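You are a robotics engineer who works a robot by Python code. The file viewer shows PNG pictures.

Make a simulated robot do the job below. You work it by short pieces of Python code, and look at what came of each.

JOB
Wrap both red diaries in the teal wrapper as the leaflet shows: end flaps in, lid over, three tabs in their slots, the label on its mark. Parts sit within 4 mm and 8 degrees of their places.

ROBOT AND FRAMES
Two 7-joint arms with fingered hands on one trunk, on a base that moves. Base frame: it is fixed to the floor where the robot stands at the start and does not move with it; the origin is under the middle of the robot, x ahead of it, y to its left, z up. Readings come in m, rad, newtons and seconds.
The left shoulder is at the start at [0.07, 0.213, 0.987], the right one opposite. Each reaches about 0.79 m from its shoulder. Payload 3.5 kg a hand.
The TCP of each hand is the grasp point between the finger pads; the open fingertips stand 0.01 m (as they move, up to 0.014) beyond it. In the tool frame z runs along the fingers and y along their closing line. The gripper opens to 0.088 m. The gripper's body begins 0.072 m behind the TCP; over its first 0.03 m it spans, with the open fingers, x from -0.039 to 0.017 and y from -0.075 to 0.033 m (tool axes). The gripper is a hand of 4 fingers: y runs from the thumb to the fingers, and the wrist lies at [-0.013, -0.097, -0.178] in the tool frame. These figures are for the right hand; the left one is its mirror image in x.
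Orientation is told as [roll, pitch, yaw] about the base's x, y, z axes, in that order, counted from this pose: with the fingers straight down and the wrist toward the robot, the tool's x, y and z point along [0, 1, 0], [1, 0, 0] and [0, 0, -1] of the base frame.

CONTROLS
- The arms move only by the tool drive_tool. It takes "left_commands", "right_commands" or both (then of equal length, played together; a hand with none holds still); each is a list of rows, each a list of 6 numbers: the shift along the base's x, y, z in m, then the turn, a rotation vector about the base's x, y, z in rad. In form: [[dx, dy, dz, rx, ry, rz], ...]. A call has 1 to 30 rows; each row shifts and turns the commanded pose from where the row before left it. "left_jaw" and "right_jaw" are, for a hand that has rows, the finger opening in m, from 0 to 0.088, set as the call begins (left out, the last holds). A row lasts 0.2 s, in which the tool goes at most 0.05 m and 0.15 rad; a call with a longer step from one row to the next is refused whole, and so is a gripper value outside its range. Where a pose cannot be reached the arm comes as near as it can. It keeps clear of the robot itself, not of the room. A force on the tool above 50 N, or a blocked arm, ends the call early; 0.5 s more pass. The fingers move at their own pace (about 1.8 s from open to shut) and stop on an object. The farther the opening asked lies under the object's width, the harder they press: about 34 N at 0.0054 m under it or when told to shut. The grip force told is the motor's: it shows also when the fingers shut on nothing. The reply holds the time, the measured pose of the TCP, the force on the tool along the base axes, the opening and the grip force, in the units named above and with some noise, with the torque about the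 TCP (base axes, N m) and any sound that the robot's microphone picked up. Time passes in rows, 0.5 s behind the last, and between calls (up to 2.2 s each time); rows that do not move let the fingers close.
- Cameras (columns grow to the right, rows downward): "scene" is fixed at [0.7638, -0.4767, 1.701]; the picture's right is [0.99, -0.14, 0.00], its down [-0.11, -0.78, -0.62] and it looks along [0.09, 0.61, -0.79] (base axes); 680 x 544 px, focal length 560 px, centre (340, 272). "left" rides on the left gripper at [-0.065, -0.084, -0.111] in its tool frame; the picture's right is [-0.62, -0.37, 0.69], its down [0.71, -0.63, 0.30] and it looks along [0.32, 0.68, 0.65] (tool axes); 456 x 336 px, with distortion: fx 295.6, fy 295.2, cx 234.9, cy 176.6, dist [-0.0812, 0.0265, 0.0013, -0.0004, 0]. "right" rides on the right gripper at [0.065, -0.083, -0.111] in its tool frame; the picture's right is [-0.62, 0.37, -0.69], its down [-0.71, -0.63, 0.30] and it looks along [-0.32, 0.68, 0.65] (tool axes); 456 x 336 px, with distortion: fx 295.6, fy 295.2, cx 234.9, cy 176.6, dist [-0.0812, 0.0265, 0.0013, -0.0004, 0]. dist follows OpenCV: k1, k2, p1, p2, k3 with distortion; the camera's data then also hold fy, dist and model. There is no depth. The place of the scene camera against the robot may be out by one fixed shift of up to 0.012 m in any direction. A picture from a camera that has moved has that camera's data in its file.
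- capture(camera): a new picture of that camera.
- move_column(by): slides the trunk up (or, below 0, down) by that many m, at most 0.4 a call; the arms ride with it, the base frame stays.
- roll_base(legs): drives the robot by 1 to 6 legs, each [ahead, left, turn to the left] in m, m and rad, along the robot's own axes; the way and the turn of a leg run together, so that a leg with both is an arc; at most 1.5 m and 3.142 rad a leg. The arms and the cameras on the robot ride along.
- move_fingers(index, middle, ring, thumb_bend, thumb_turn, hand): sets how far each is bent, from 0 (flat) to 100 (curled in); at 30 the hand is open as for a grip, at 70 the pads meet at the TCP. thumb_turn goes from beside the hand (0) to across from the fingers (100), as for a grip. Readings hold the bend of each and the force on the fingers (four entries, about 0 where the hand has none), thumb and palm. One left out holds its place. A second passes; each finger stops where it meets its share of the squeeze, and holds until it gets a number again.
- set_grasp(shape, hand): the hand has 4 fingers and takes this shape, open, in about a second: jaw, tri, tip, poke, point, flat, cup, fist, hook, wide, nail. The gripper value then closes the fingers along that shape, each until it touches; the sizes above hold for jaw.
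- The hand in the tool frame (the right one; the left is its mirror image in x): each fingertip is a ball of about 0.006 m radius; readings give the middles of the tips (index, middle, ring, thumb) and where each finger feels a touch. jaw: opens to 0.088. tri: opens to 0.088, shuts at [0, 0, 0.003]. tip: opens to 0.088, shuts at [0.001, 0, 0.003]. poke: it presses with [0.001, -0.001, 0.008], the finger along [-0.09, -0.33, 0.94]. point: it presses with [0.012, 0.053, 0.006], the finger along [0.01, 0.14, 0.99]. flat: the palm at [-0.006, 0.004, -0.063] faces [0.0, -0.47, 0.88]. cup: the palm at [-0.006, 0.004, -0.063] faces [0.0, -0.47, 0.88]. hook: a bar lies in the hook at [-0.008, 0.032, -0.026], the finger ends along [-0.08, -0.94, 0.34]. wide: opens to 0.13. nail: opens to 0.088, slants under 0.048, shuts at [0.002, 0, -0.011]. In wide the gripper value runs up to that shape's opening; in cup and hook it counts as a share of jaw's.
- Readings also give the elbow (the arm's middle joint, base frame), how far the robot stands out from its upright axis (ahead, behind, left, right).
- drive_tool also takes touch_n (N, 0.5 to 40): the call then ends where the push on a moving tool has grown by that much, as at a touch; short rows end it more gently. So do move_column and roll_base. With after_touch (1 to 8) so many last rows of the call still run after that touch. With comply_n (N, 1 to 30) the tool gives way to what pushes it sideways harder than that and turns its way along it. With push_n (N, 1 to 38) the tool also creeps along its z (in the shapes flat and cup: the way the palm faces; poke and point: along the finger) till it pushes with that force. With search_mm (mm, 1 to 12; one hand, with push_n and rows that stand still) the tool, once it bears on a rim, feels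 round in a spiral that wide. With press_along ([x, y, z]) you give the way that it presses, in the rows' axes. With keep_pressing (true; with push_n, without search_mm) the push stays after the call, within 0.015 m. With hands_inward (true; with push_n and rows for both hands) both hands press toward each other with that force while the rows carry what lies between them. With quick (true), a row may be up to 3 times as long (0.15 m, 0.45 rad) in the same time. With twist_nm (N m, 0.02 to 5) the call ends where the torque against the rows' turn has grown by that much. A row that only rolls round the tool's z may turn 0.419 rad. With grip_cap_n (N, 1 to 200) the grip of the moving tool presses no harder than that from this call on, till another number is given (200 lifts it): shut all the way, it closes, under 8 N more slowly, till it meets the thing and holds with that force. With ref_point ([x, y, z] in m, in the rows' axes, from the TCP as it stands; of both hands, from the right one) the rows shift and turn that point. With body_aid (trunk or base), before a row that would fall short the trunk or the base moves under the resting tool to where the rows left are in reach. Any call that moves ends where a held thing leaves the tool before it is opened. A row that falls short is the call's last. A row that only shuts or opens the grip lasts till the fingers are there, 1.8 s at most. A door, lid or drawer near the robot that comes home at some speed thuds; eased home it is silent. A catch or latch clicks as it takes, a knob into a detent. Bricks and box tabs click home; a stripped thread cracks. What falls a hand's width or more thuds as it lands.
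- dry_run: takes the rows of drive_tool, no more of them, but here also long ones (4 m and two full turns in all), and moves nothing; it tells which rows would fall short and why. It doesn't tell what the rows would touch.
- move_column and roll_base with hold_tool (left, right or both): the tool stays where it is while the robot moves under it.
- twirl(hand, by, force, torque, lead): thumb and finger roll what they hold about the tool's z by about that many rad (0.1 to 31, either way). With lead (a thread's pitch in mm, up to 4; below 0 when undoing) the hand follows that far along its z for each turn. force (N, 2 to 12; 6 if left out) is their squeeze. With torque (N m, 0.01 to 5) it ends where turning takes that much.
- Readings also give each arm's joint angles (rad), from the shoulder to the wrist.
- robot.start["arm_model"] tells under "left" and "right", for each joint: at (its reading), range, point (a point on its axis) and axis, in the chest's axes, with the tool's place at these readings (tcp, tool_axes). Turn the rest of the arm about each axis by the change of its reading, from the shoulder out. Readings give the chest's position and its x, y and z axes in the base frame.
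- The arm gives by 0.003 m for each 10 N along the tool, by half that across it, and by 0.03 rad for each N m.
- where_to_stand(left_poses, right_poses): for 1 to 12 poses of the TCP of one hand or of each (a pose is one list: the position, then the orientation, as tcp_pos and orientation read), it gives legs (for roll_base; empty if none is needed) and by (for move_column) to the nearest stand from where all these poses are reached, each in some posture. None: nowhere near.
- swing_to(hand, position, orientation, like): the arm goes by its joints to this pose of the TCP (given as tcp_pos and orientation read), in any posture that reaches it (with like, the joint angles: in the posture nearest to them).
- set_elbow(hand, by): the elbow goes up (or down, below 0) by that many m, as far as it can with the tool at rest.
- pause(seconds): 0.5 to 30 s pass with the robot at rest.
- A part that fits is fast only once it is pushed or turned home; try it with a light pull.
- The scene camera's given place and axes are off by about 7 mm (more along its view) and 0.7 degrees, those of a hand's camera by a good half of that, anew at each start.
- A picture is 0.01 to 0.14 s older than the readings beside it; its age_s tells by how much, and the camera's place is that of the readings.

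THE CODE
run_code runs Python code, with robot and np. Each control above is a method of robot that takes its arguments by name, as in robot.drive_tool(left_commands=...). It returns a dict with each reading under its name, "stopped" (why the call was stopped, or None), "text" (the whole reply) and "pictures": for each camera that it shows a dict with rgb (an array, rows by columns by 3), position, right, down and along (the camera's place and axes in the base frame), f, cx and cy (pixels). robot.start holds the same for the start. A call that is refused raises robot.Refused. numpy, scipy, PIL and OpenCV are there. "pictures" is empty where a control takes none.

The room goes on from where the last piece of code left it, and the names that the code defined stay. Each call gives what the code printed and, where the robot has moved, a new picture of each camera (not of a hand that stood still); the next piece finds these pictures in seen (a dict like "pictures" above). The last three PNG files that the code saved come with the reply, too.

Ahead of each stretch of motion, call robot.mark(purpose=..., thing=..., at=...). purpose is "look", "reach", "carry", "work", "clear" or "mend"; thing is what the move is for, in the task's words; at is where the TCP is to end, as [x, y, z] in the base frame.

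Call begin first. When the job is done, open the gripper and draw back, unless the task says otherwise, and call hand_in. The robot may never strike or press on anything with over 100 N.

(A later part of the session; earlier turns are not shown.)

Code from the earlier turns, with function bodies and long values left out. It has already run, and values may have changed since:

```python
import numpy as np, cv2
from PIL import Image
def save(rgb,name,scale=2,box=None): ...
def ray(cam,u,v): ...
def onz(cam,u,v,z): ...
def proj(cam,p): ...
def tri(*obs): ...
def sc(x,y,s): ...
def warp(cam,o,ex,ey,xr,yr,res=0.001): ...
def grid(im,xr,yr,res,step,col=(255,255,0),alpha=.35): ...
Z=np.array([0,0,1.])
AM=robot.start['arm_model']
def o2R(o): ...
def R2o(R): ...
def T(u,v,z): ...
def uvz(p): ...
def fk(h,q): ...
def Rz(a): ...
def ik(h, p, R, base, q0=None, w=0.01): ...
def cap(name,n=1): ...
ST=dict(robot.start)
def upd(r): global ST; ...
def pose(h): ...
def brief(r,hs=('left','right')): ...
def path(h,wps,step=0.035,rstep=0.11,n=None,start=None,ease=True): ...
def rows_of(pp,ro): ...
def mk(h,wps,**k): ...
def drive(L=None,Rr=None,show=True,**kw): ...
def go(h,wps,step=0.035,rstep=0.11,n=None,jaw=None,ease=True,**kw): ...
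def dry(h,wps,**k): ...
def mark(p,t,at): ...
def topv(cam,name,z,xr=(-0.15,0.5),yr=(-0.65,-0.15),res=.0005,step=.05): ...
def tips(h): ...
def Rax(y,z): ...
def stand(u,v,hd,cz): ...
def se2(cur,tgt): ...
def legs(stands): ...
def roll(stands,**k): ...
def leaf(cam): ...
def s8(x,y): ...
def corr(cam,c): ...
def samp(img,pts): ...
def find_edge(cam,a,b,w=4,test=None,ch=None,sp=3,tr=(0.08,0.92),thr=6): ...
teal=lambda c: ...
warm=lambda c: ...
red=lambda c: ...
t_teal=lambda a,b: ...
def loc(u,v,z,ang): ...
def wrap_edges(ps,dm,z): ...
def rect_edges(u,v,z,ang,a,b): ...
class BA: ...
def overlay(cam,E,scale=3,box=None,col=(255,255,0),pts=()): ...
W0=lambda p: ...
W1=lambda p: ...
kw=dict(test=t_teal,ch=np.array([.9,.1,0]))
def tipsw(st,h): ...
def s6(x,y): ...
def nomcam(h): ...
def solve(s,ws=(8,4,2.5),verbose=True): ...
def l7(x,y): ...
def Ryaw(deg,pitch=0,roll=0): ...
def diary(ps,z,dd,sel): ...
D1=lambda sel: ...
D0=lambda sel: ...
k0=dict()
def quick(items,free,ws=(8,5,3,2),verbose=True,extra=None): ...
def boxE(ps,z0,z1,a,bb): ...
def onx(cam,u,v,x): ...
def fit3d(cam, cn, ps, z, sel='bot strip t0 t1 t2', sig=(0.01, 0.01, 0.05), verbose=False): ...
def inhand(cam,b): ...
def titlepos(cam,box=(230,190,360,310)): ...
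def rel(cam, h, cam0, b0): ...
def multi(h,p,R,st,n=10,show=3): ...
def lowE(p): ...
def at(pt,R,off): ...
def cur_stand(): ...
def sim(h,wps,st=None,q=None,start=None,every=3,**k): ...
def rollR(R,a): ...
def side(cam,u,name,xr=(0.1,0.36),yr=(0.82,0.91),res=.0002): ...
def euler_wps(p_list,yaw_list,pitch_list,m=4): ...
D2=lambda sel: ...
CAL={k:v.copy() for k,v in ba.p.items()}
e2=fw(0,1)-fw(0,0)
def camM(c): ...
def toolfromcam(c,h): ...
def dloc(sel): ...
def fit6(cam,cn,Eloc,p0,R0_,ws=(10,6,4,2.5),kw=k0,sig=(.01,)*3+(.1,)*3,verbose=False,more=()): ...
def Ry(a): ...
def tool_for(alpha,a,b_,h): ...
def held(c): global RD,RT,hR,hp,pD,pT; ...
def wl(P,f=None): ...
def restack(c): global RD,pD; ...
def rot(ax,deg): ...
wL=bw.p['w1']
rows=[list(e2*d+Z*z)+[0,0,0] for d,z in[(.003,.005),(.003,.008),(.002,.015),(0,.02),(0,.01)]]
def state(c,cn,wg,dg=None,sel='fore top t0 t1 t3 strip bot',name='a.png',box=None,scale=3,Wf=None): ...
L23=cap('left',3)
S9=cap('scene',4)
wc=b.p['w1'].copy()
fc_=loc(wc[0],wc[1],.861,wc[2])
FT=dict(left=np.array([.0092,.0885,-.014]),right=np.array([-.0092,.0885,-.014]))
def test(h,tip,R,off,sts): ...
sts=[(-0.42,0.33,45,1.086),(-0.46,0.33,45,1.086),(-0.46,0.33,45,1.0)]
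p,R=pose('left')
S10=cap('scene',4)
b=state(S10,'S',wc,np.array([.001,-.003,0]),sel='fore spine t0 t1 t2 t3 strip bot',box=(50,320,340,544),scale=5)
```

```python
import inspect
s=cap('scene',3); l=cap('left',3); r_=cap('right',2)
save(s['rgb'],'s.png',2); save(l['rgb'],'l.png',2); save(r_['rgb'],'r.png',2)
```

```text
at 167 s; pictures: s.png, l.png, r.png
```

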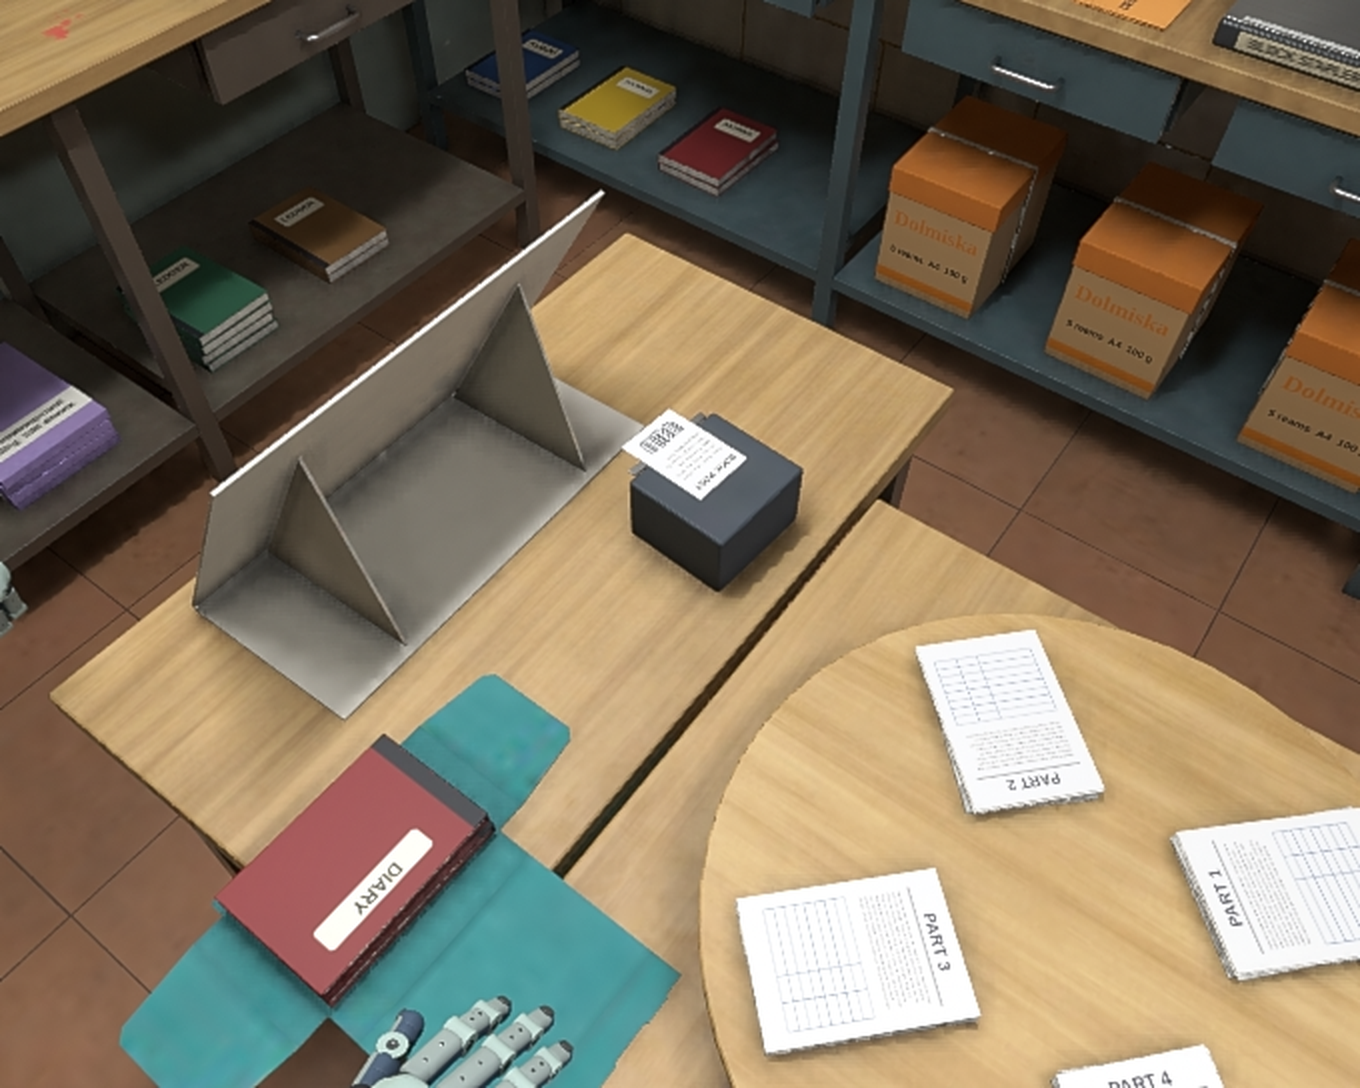

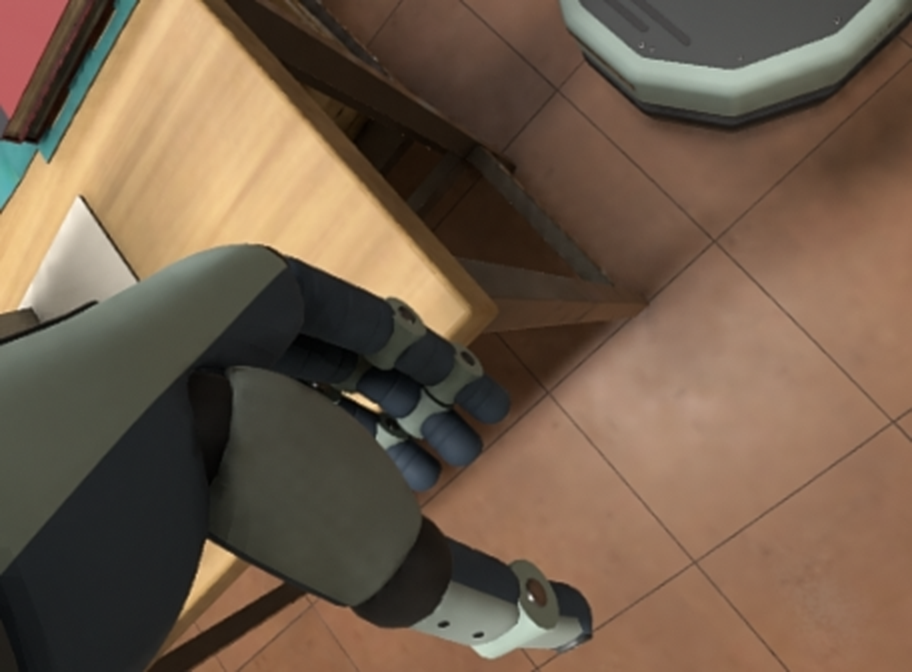

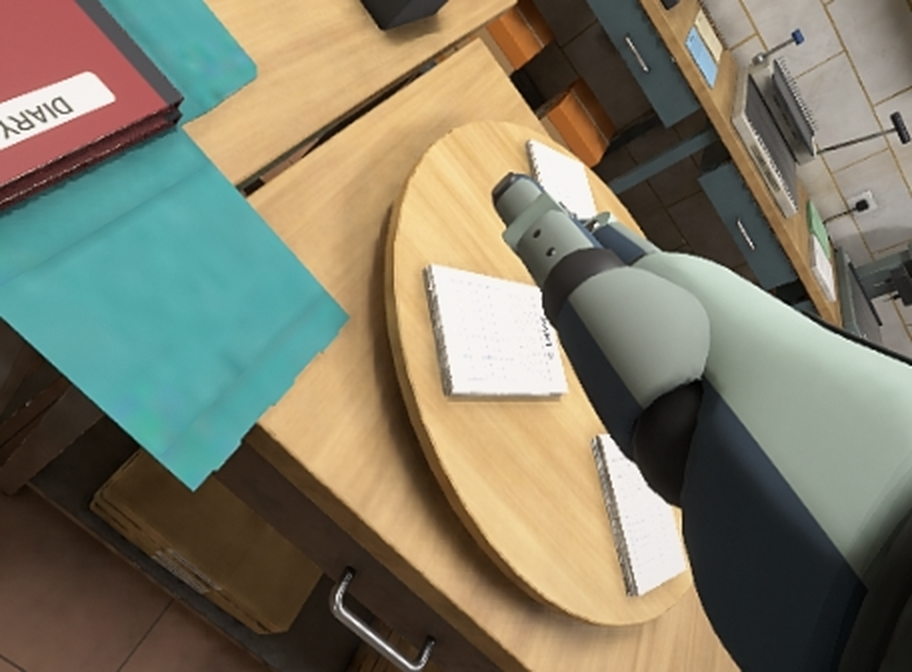

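```python
ST.pop('start',None)
```

```text
at 167 s; pictures: none, as the robot has not moved
```

```python
b=state(s,'S',[0.0576,0.3423,-0.0228],np.array([0.002,-0.004,0.]),box=(40,320,360,544),scale=4)
print(b.p['w1'],b.p['d'],b.p['h'],b.p['zw'])
wc=np.array([0.057,0.3415,-0.02]);fc_=loc(wc[0],wc[1],0.8615,wc[2])
RR=Ryaw(100);pr=at(fc_(0.003,0.087,0.022),RR,FT['right'])
wr=[(pr+[0,0,0.05],Ryaw(92)),(pr,RR)]
sim('right',wr)
RL=Ryaw(-46);TL=np.array([0.009,0.05,0.003])
pl=at(fc_(0.0,-0.085,0.022),RL,TL)
wl_=[(T(0.03,0.12,0.93),Ryaw(-45,0.2)),(pl,RL)]
sim('left',wl_)
print({k:ST[k] for k in ['left_bend','left_fingertips','left_shape','left_width']})
```

```text
[(80, 0.17), (147, 0.28)]
w1 [ 0.0577  0.3421 -0.0236] +- [0.0005 0.0005 0.0027]
d [ 0.0014 -0.0049  0.0102] +- [0.0005 0.0005 0.0057]
h [0.0238] +- [0.0005]
zw [0.8615] +- [0.0011]
[ 0.0577  0.3421 -0.0236] [ 0.0014 -0.0049  0.0102] [0.0238] [0.8615]
0 [ 2.95  0.96  1.11  2.3   1.43 -0.4  -0.3 ] 0.0000 0.000 tcp [-0.073  0.574  1.101] j6 [-0.17  0.59  1.28] j5 [-0.23  0.58  1.32] elb [-0.32  0.78  1.27]
3 [ 2.77  0.95  1.09  2.29  1.23 -0.27 -0.43] 0.0000 0.000 tcp [-0.041  0.539  1.064] j6 [-0.13  0.57  1.24] j5 [-0.19  0.58  1.29] elb [-0.29  0.77  1.26]
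6 [ 2.51  0.96  1.02  2.25  0.95 -0.11 -0.77] 0.0000 0.000 tcp [-0.009  0.505  0.991] j6 [-0.09  0.57  1.17] j5 [-0.13  0.59  1.22] elb [-0.25  0.78  1.23]
9 [ 2.27  0.99  0.93  2.19  0.71 -0.06 -1.19] 0.0000 0.000 tcp [-0.     0.496  0.913] j6 [-0.06  0.58  1.09] j5 [-0.09  0.61  1.15] elb [-0.22  0.78  1.19]
11 [ 2.15  0.98  0.88  2.14  0.6  -0.06 -1.39] 0.0000 0.000 tcp [-0.     0.496  0.869] j6 [-0.05  0.58  1.05] j5 [-0.07  0.62  1.1 ] elb [-0.21  0.78  1.17]
0 [ 2.57  0.7   0.36  1.67  0.98 -0.72 -2.33] 0.0000 0.000 tcp [ 0.002 -0.043  0.94 ] j6 [ 0.01 -0.03  1.14] j5 [-0.02 -0.    1.2 ] elb [-0.22 -0.06  1.27]
3 [ 2.49  0.71  0.53  1.71  0.88 -0.76 -2.17] 0.0000 0.000 tcp [0.014 0.036 0.937] j6 [0.03 0.01 1.14] j5 [-0.01  0.03  1.2 ] elb [-0.21 -0.06  1.26]
6 [ 2.3   0.7   0.75  1.7   0.69 -0.76 -1.97] 0.0000 0.000 tcp [0.034 0.14  0.925] j6 [0.05 0.07 1.12] j5 [0.   0.06 1.17] elb [-0.18 -0.05  1.23]
9 [ 2.08  0.66  0.86  1.65  0.5  -0.68 -1.89] 0.0000 0.000 tcp [0.051 0.206 0.887] j6 [0.06 0.11 1.06] j5 [0.02 0.09 1.12] elb [-0.15 -0.04  1.19]
{'left_bend': [59.0, 64.0, 63.0, 38.0, 100.0], 'left_fingertips': [[-0.0049, 0.0163, 0.0041], [0.0094, 0.0117, 0.0031], [0.0229, 0.0137, 0.0014], [0.0049, -0.0412, 0.0021]], 'left_shape': 'fingers', 'left_width': 0.0438}
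at 167 s; pictures: a.png
```

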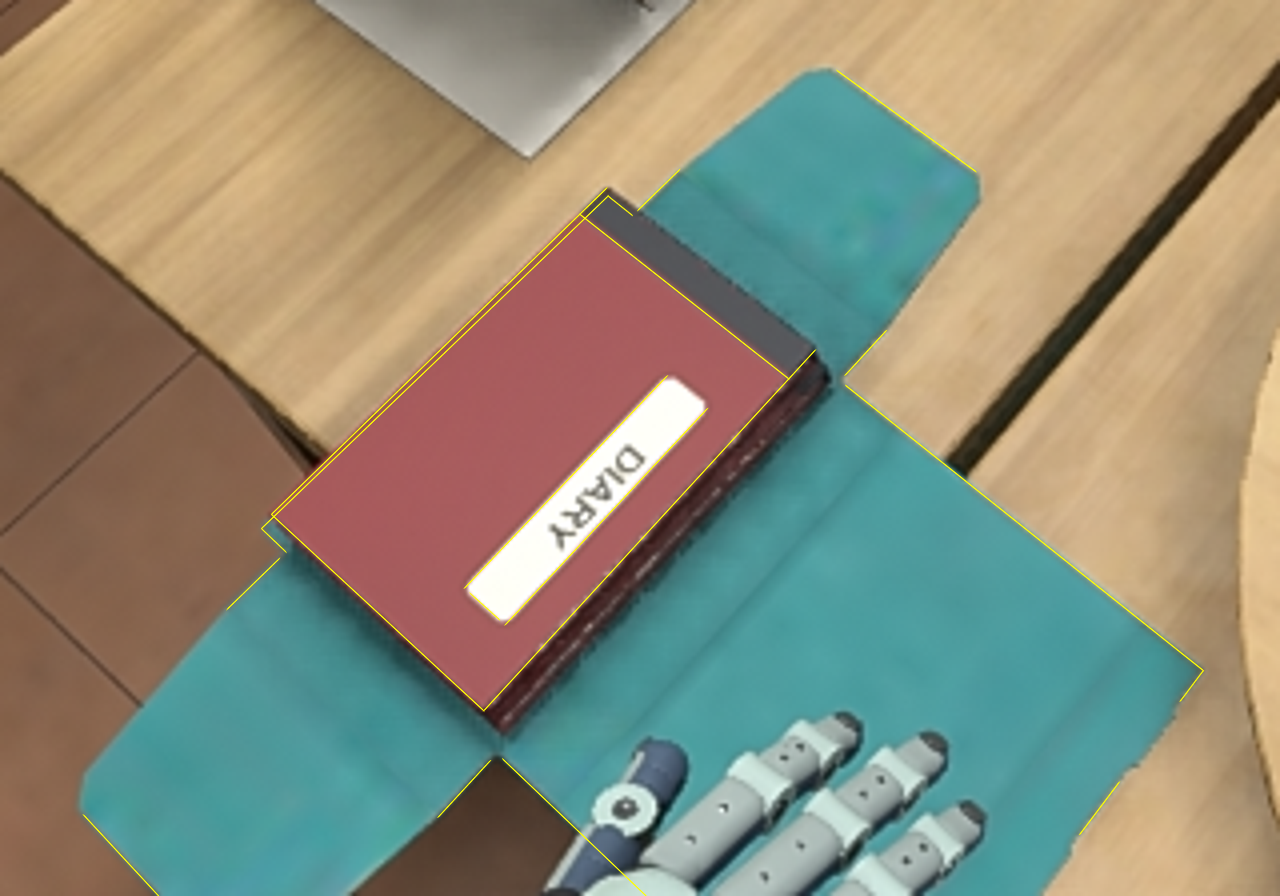

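```python
pr=at(fc_(0.003,0.087,0.012),RR,FT['right'])
wr=[(pr+[0,0,0.05],Ryaw(92)),(pr,RR)]
pl=at(fc_(0.002,-0.085,0.013),RL,TL)
wl_=[(T(0.035,0.13,0.925),Ryaw(-45,0.2)),(pl,RL)]
mark('reach','red diaries',pl)
n=13
r=drive(mk('left',wl_,n=n),mk('right',wr,n=n),left_jaw=0.088)
print(uvz(tips('left')).round(4),ST['left_bend'],ST['left_shape'],ST['left_fingertips']);print(uvz(tips('right')).round(4))
s=cap('scene',3); l=cap('left',3); r_=cap('right',3)
save(s['rgb'],'s.png',4,(0,280,340,544)); save(l['rgb'],'l.png',3); save(r_['rgb'],'r.png',3)
```

```text
t 170.1 stopped: None
  left uvz [0.0528 0.2053 0.8779] ori [0.0, -0.004, -0.798] F [-0.8, 0.4, -0.8] T [0.03, 0.0, 0.04] w 0.0835 gf 0.2 ff [0.0, 0.1, 0.1, 0.0, 0.0, 0.1] q [2.065, 0.653, 0.857, 1.649, 0.487, -0.667, -1.892]
  right uvz [0.0014 0.4937 0.856 ] ori [-0.002, -0.006, 1.744] F [0.0, -0.3, 0.0] T [0.03, 0.0, 0.03] w 0.0807 gf 0.1 ff [0.1, 0.0, 0.0, 0.0, 0.0, 0.0] q [2.131, 0.986, 0.852, 2.145, 0.567, -0.024, -1.407]
  > left joints allow a turn about the tool's z of: [2.094, -3.491]
  > right joints allow a turn about the tool's z of: [4.712, -2.443]
[[0.0472 0.255  0.8765]
 [0.0612 0.2543 0.8733]
 [0.0752 0.2553 0.8776]
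 [0.0535 0.1555 0.8766]] [30.0, 30.0, 30.0, 34.0, 98.0] wide [[-0.005, 0.0498, 0.0016], [0.009, 0.0489, 0.0048], [0.023, 0.0497, 0.0005], [0.0001, -0.0498, 0.0011]]
[[0.0393 0.423  0.8768]
 [0.0593 0.4258 0.8723]
 [0.0703 0.4419 0.8778]
 [0.0007 0.4351 0.8944]]
at 170 s; pictures: scene, right, left, s.png, l.png, r.png
```

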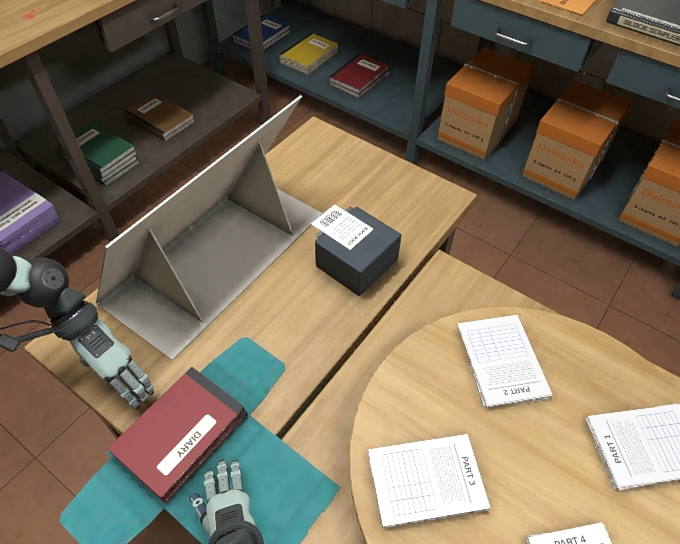

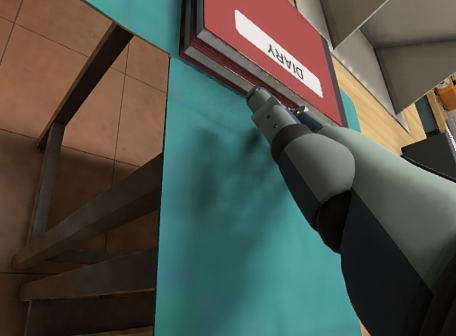

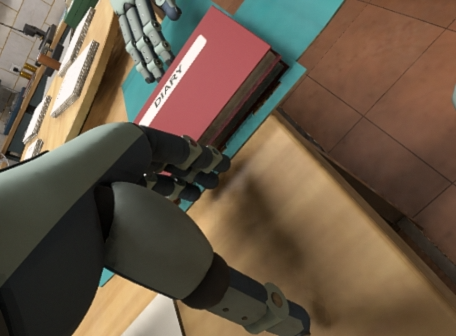

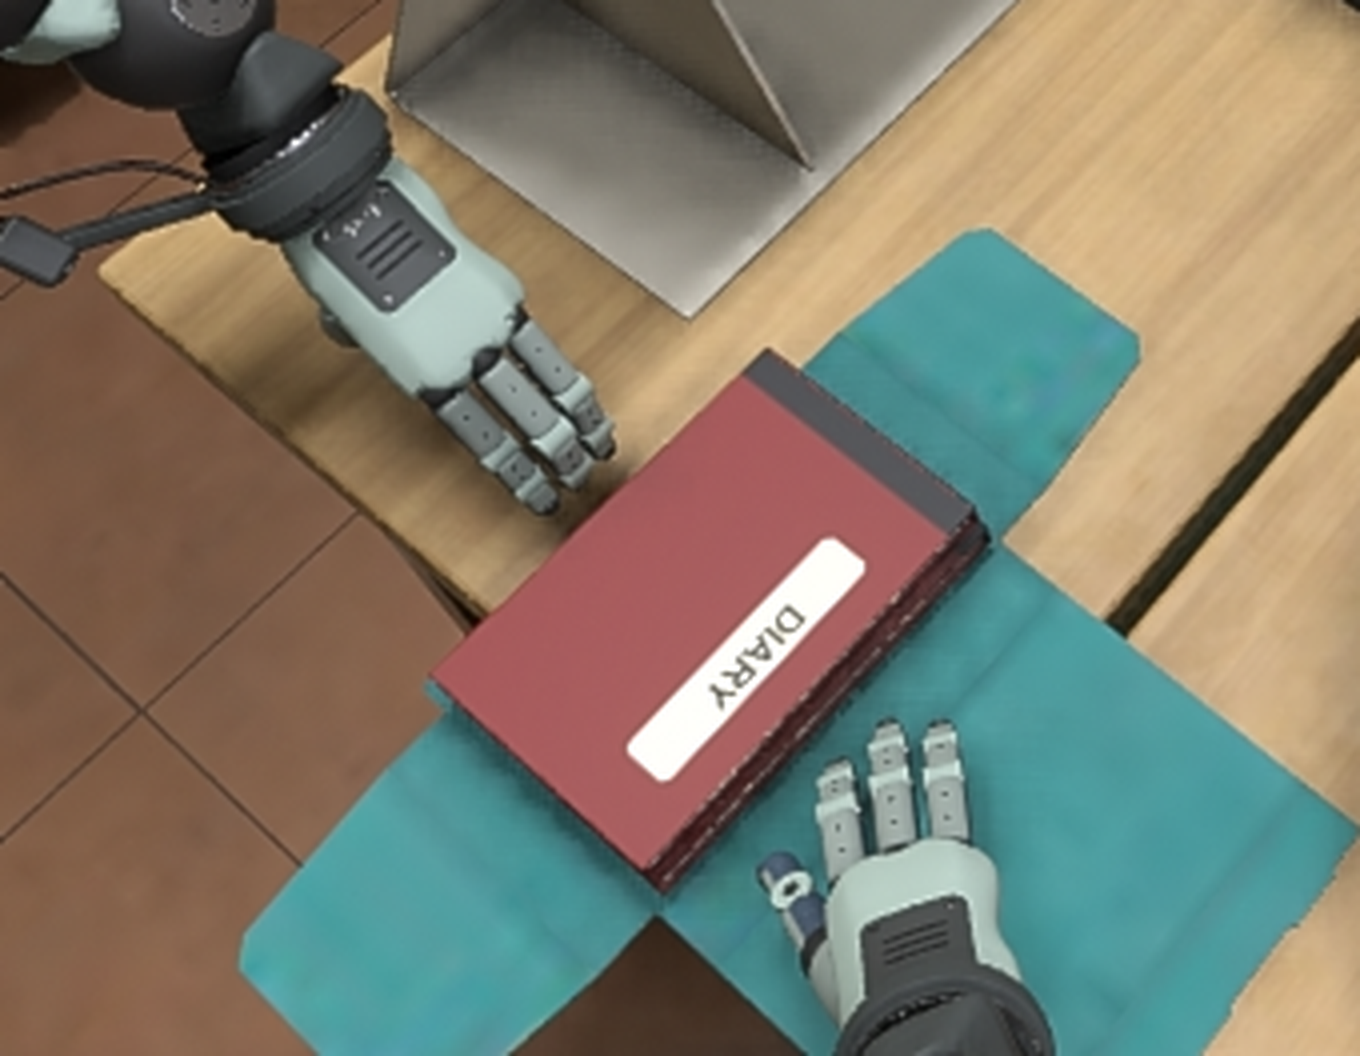

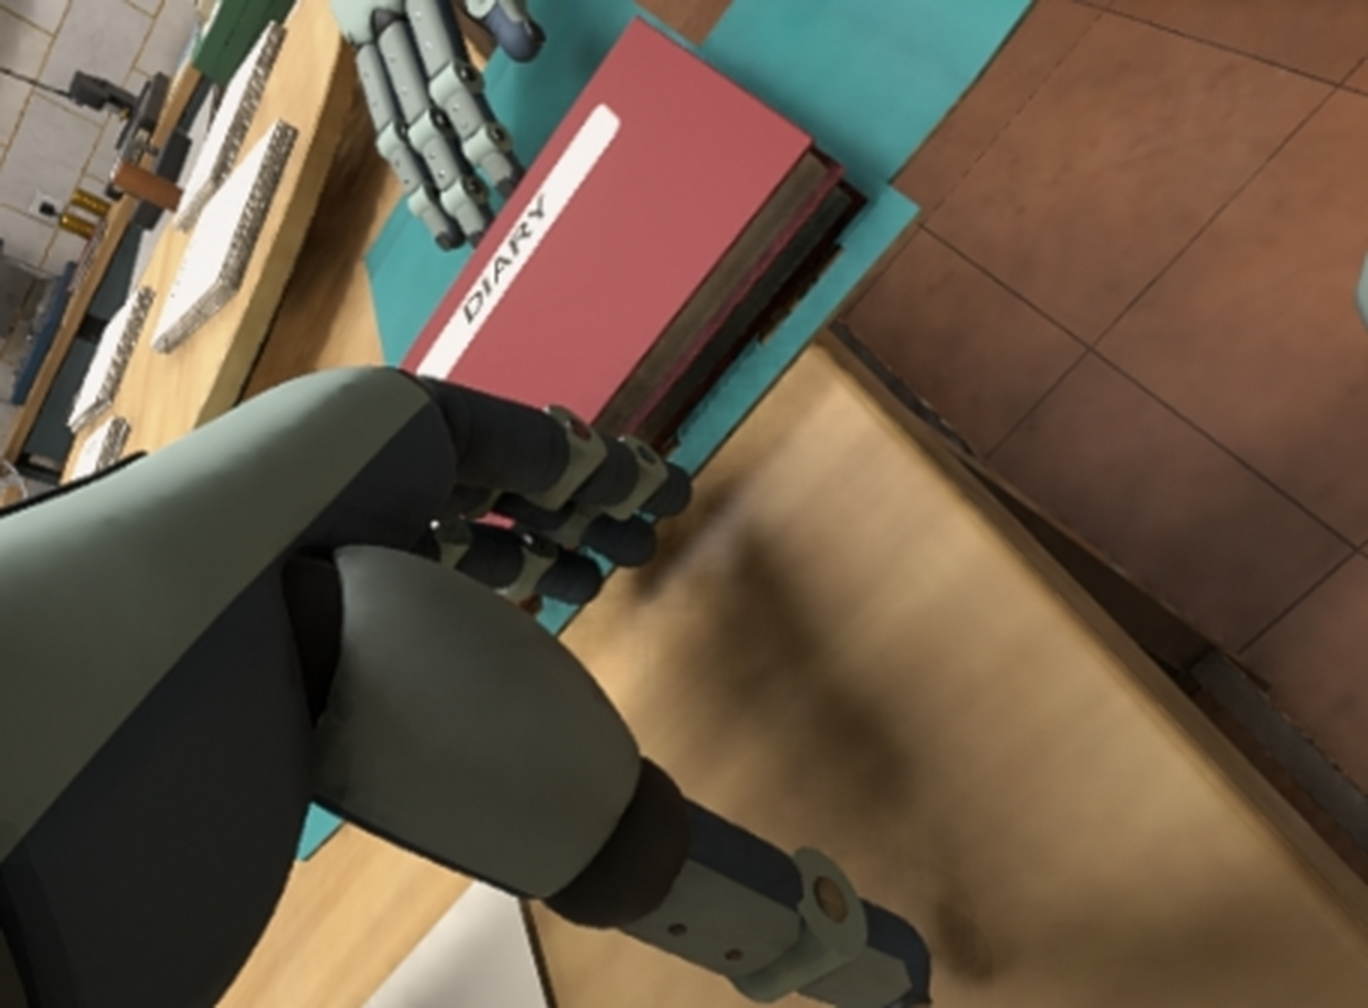

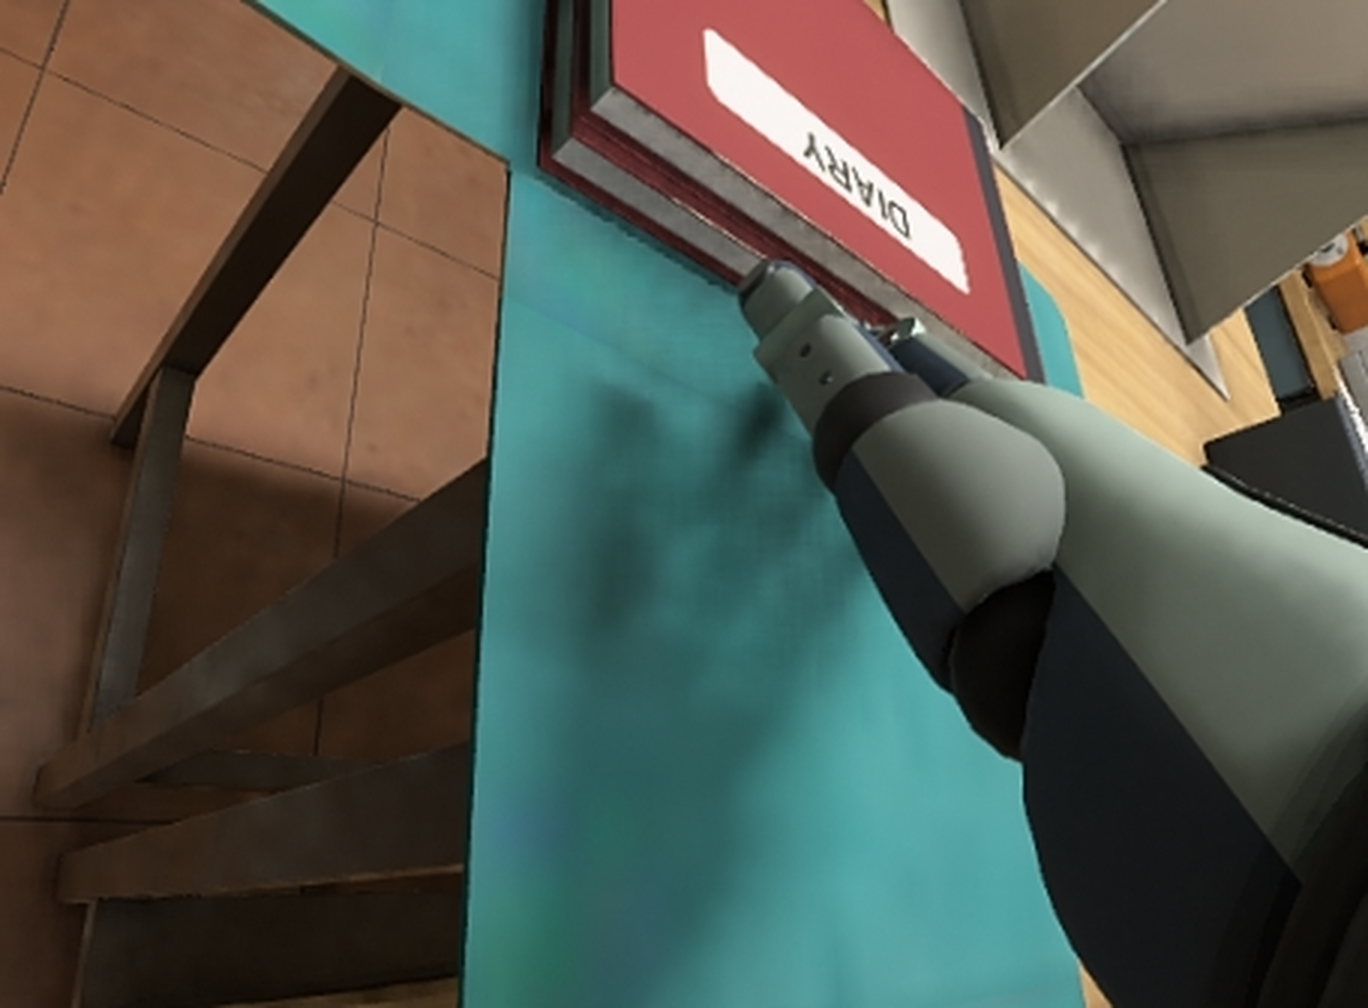

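```python
def wtop(cam,cn,name,h,ar,br,res=.0002,step=.01,f=None,gain=1.0):
    f=f or fc_
    c=corr(cam,CAL[cn]);o=f(0,0,h);e1=f(1,0)-f(0,0);e2=f(0,1)-f(0,0)
    im=warp(c,o,e1,-e2,ar,(-br[1],-br[0]),res)
    im=np.clip(255*(np.asarray(im)/255.)**gain,0,255).astype(np.uint8)
    a=grid(im,ar,(-br[1],-br[0]),res,step,alpha=.15)
    if name: Image.fromarray(a).save(name)
    return a
wtop(l,'L','a.png',0,(-.11,.11),(-.09,-.03),.00016,gain=.6)
wtop(r_,'R','b.png',0,(-.11,.03),(0.02,.1),.00012,gain=.6)
save(l['rgb'],'c.png',8,(200,30,330,170))
```

```text
at 170 s; pictures: a.png, b.png, c.png
```

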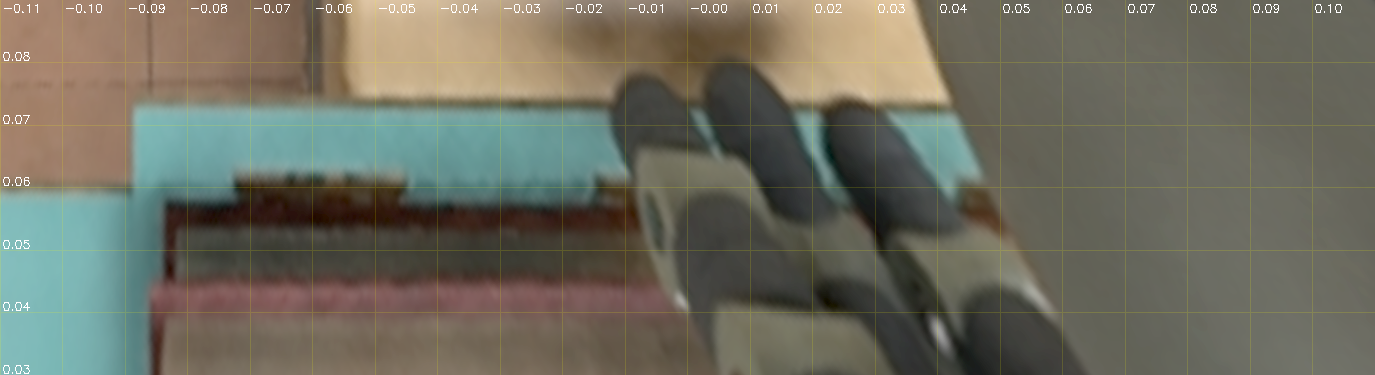

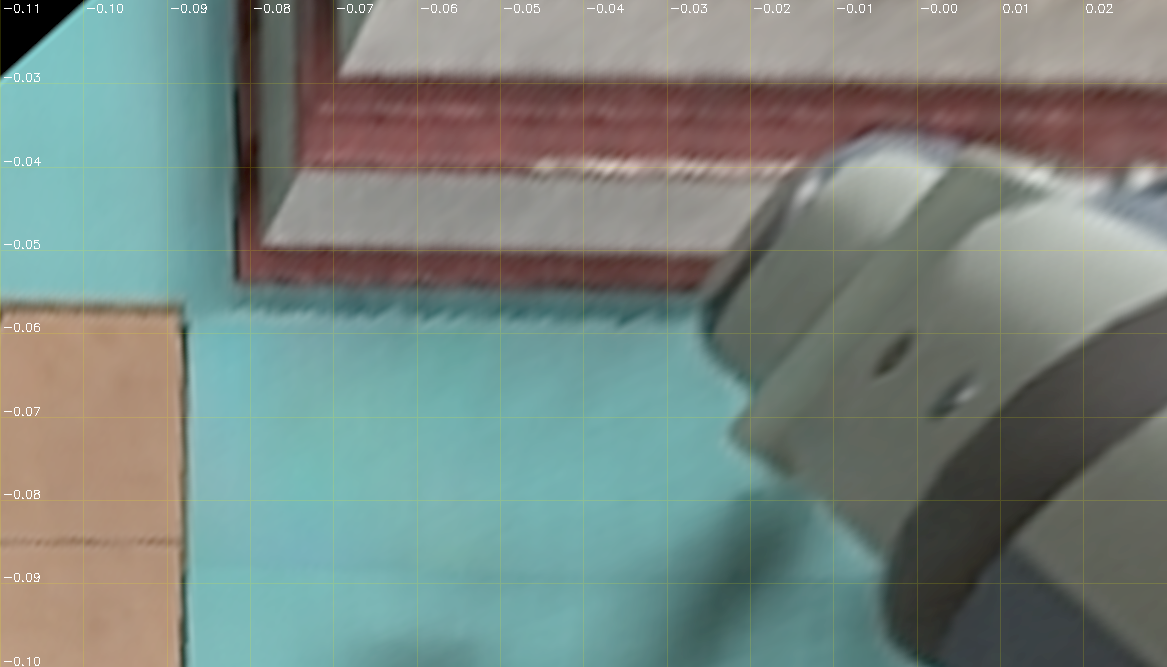

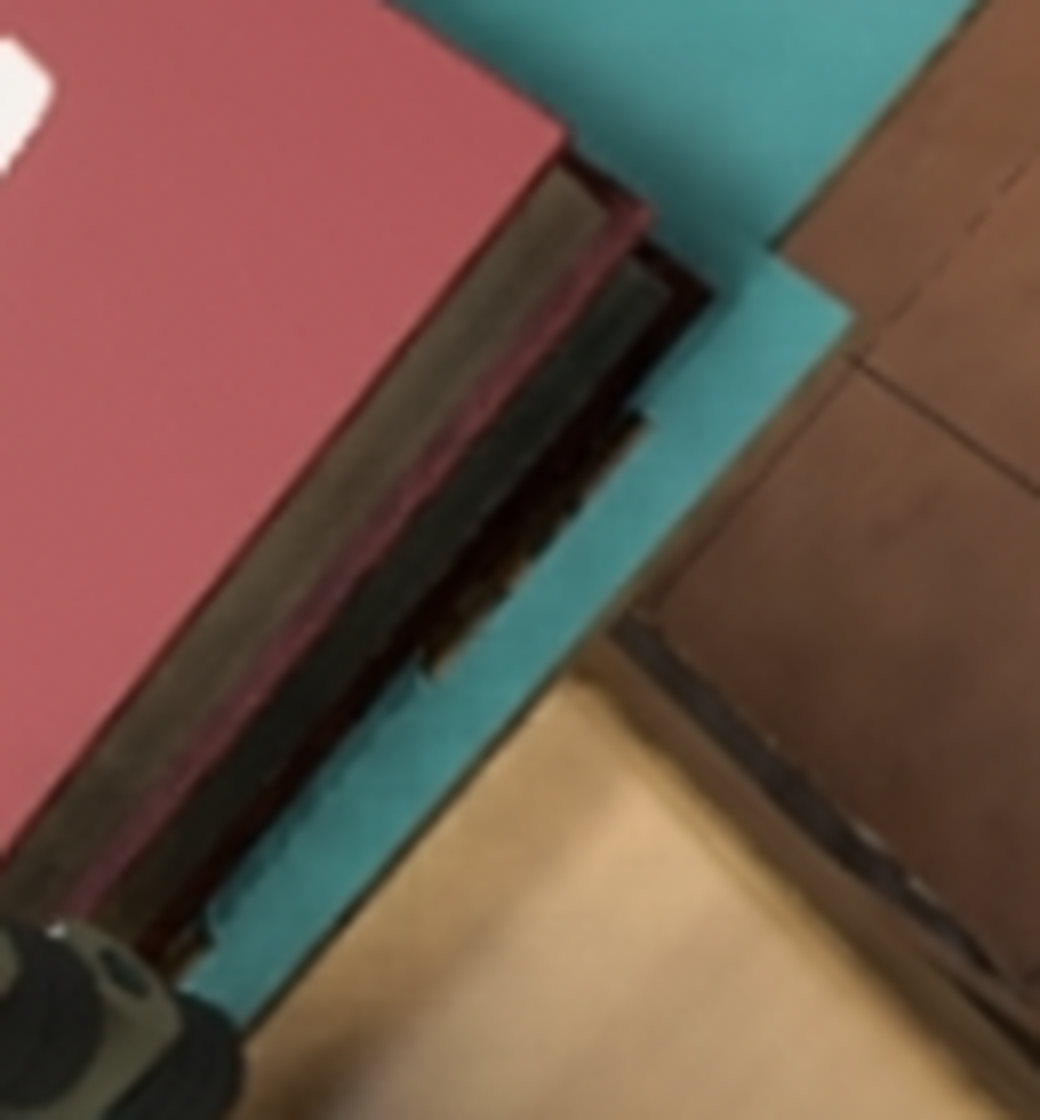

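```python
ims=[]
for h in (0.0,0.0113,0.0226):
    ims.append(wtop(l,'L',None,h,(-.10,-.01),(-.075,-.04),.00013,step=.005,gain=.6))
Image.fromarray(np.vstack(ims)).save('a.png')
ims=[]
for h in (0.0,0.0113,0.0226):
    ims.append(wtop(r_,'R',None,h,(-.10,-.01),(.04,.075),.00013,step=.005,gain=.6))
Image.fromarray(np.vstack(ims)).save('b.png')
print(uvz(corr(l,CAL['L'])['position']),uvz(corr(r_,CAL['R'])['position']))
bL=state(l,'L',[0.0576,0.3423,-0.0228],np.array([0.002,-0.003,0.]),name='c.png',sel='fore top bot t0 t1 t3',scale=3)
```

```text
[-0.0126  0.1193  0.9878] [-0.0984  0.5253  0.9738]
[(47, 0.14), (111, 0.2)]
w1 [ 0.0568  0.3414 -0.0363] +- [0.0004 0.0006 0.004 ]
d [ 0.0002 -0.0036  0.0173] +- [0.0004 0.0009 0.0063]
h [0.0237] +- [0.0005]
zw [0.861] +- [0.0006]
at 170 s; pictures: a.png, b.png, c.png
```

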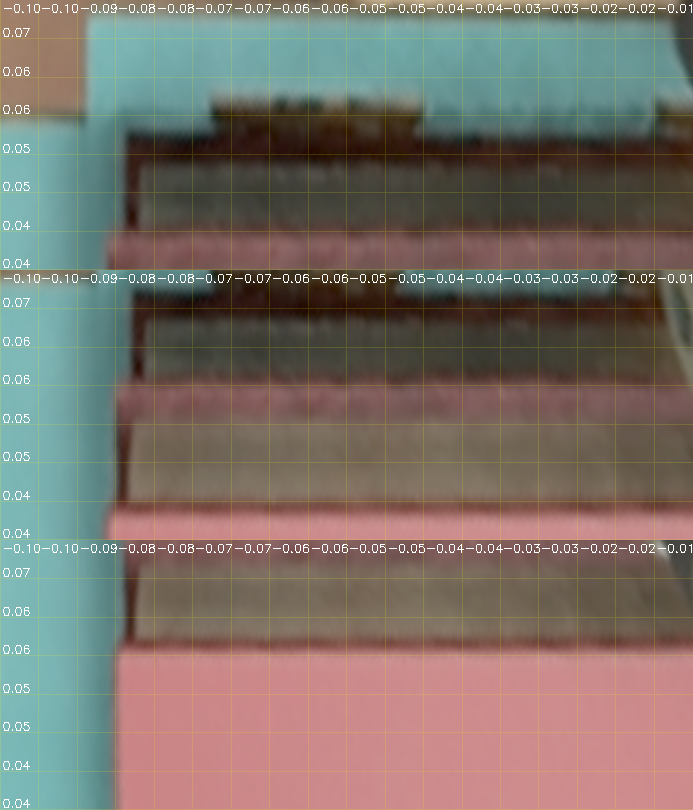

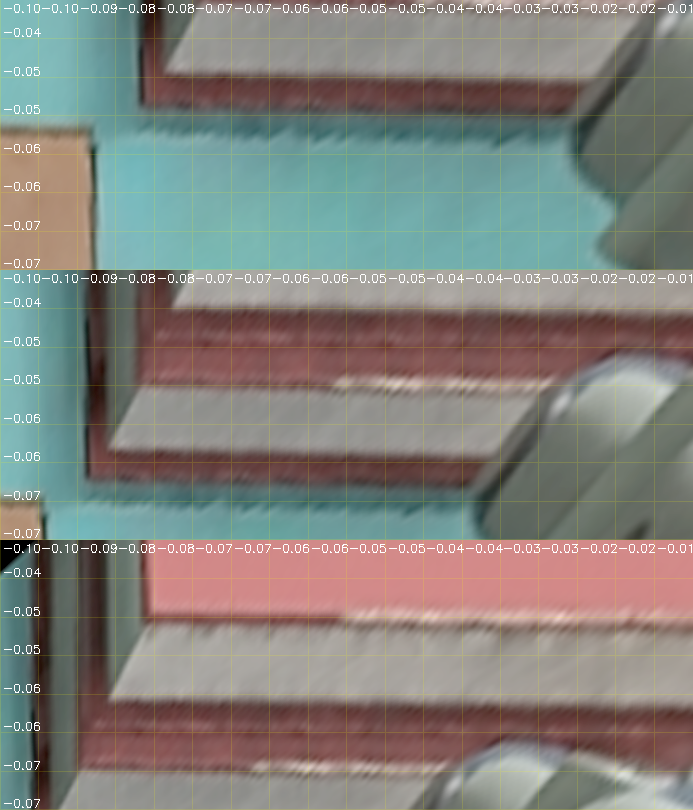

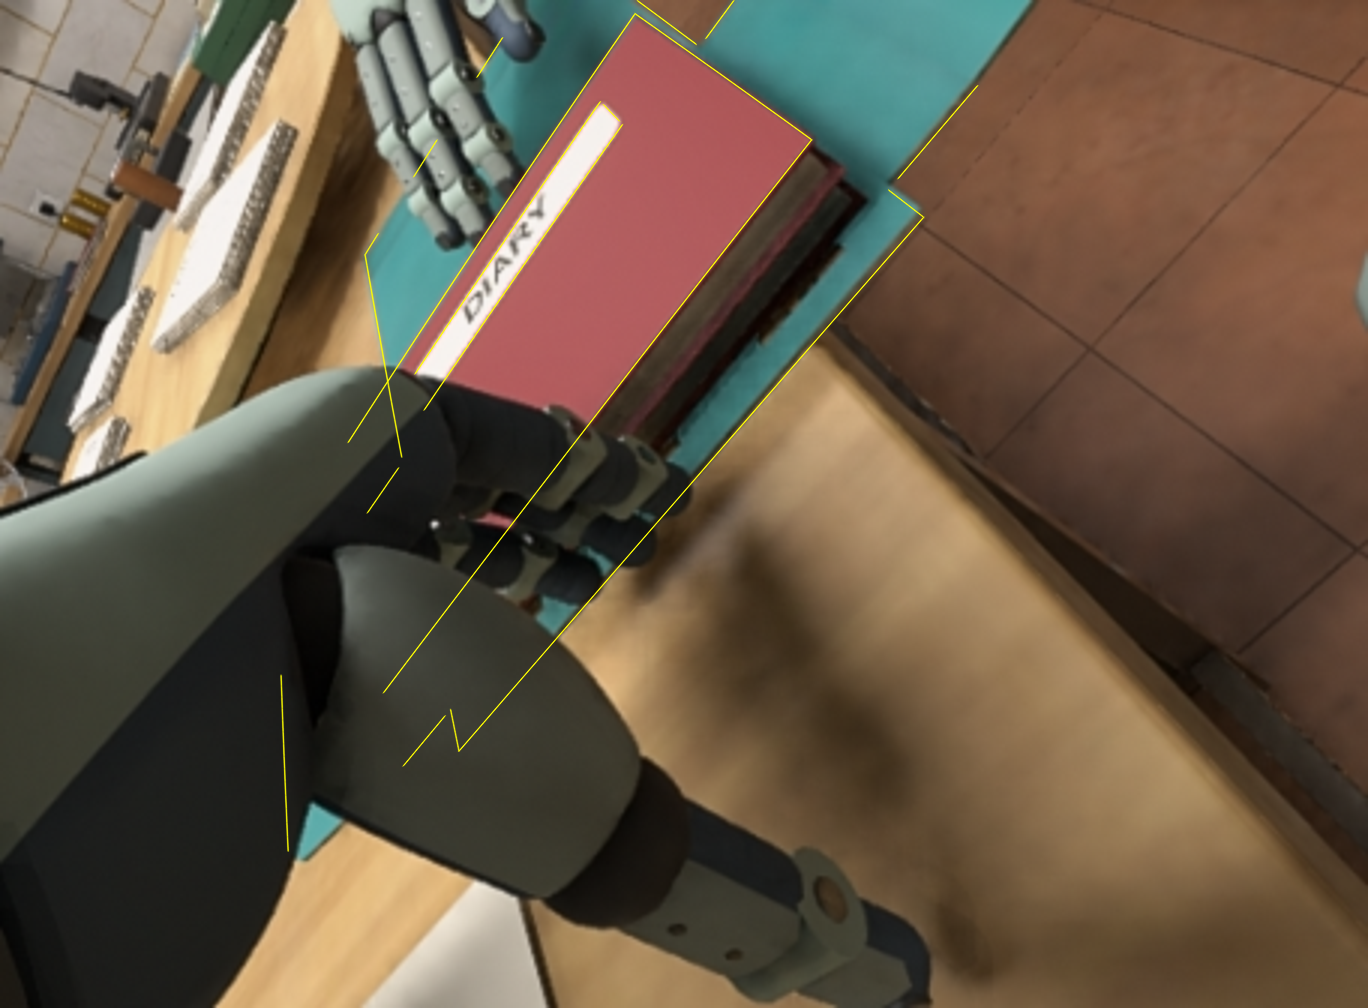

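```python
mark('work','teal wrapper',pose('right')[0]-[0,0,.006])
r=drive(None,[[0,0,-.003,0,0,0],[0]*6,[0]*6,[0]*6,[0]*6],push_n=7,press_along=[0,0,-1],keep_pressing=True)
print(uvz(tips('right')).round(4))
e2=fc_(0,1)-fc_(0,0);e1=fc_(1,0)-fc_(0,0)
p,R=pose('left');tgt=p+0.018*e2+[0,0,.003]-0.002*e1
mark('work','red diaries',tgt+0.004*e2)
r=drive([list(np.r_[0.010*e2+[0,0,.003]-0.002*e1,0,0,0]),list(np.r_[0.005*e2,0,0,0]),list(np.r_[0.003*e2,0,0,0])])
print(uvz(tips('left')).round(4),r['right_contact_force'])
def chk():
    global l,r_
    l=cap('left',3); r_=cap('right',3)
    A=np.vstack([wtop(l,'L',None,h,(-.10,-.01),(-.075,-.04),.00013,step=.005,gain=.6) for h in (0.0,0.0113,0.0226)])
    B=np.vstack([wtop(r_,'R',None,h,(-.10,-.01),(.04,.075),.00013,step=.005,gain=.6) for h in (0.0,0.0113,0.0226)])
    Image.fromarray(np.hstack([A,B])).save('a.png')
    save(l['rgb'],'l.png',5,(100,20,340,220))
chk()
```

```text
t 171.6 stopped: None
  right uvz [-0.0012  0.4942  0.8458] ori [-0.001, -0.014, 1.743] F [0.3, -3.0, 3.7] T [0.37, 0.0, -0.04] w 0.0807 gf 0.1 ff [0.2, 3.6, 0.1, 0.1, 0.0, 0.0] q [2.096, 0.988, 0.838, 2.138, 0.531, -0.002, -1.433]
  > right joints allow a turn about the tool's z of: [4.712, -2.443]
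[[ 0.0357  0.4226  0.8678]
 [ 0.0589  0.4244  0.8659]
 [ 0.0677  0.4427  0.8683]
 [-0.002   0.4358  0.8846]]
t 172.7 stopped: None
  left uvz [0.0498 0.224  0.8825] ori [0.002, -0.005, -0.798] F [-0.4, 1.5, 0.9] T [-0.07, -0.04, -0.01] w 0.0835 gf 0.0 ff [0.0, 1.2, 0.0, 0.0, 0.1, 0.0] q [2.059, 0.625, 0.881, 1.665, 0.478, -0.639, -1.847]
  > left joints allow a turn about the tool's z of: [2.094, -3.316]
[[0.0442 0.2738 0.8811]
 [0.0582 0.273  0.878 ]
 [0.0722 0.274  0.8823]
 [0.0505 0.1742 0.8812]] [0.8, -0.6, 5.5]
at 173 s; pictures: scene, right, left, a.png, l.png
```

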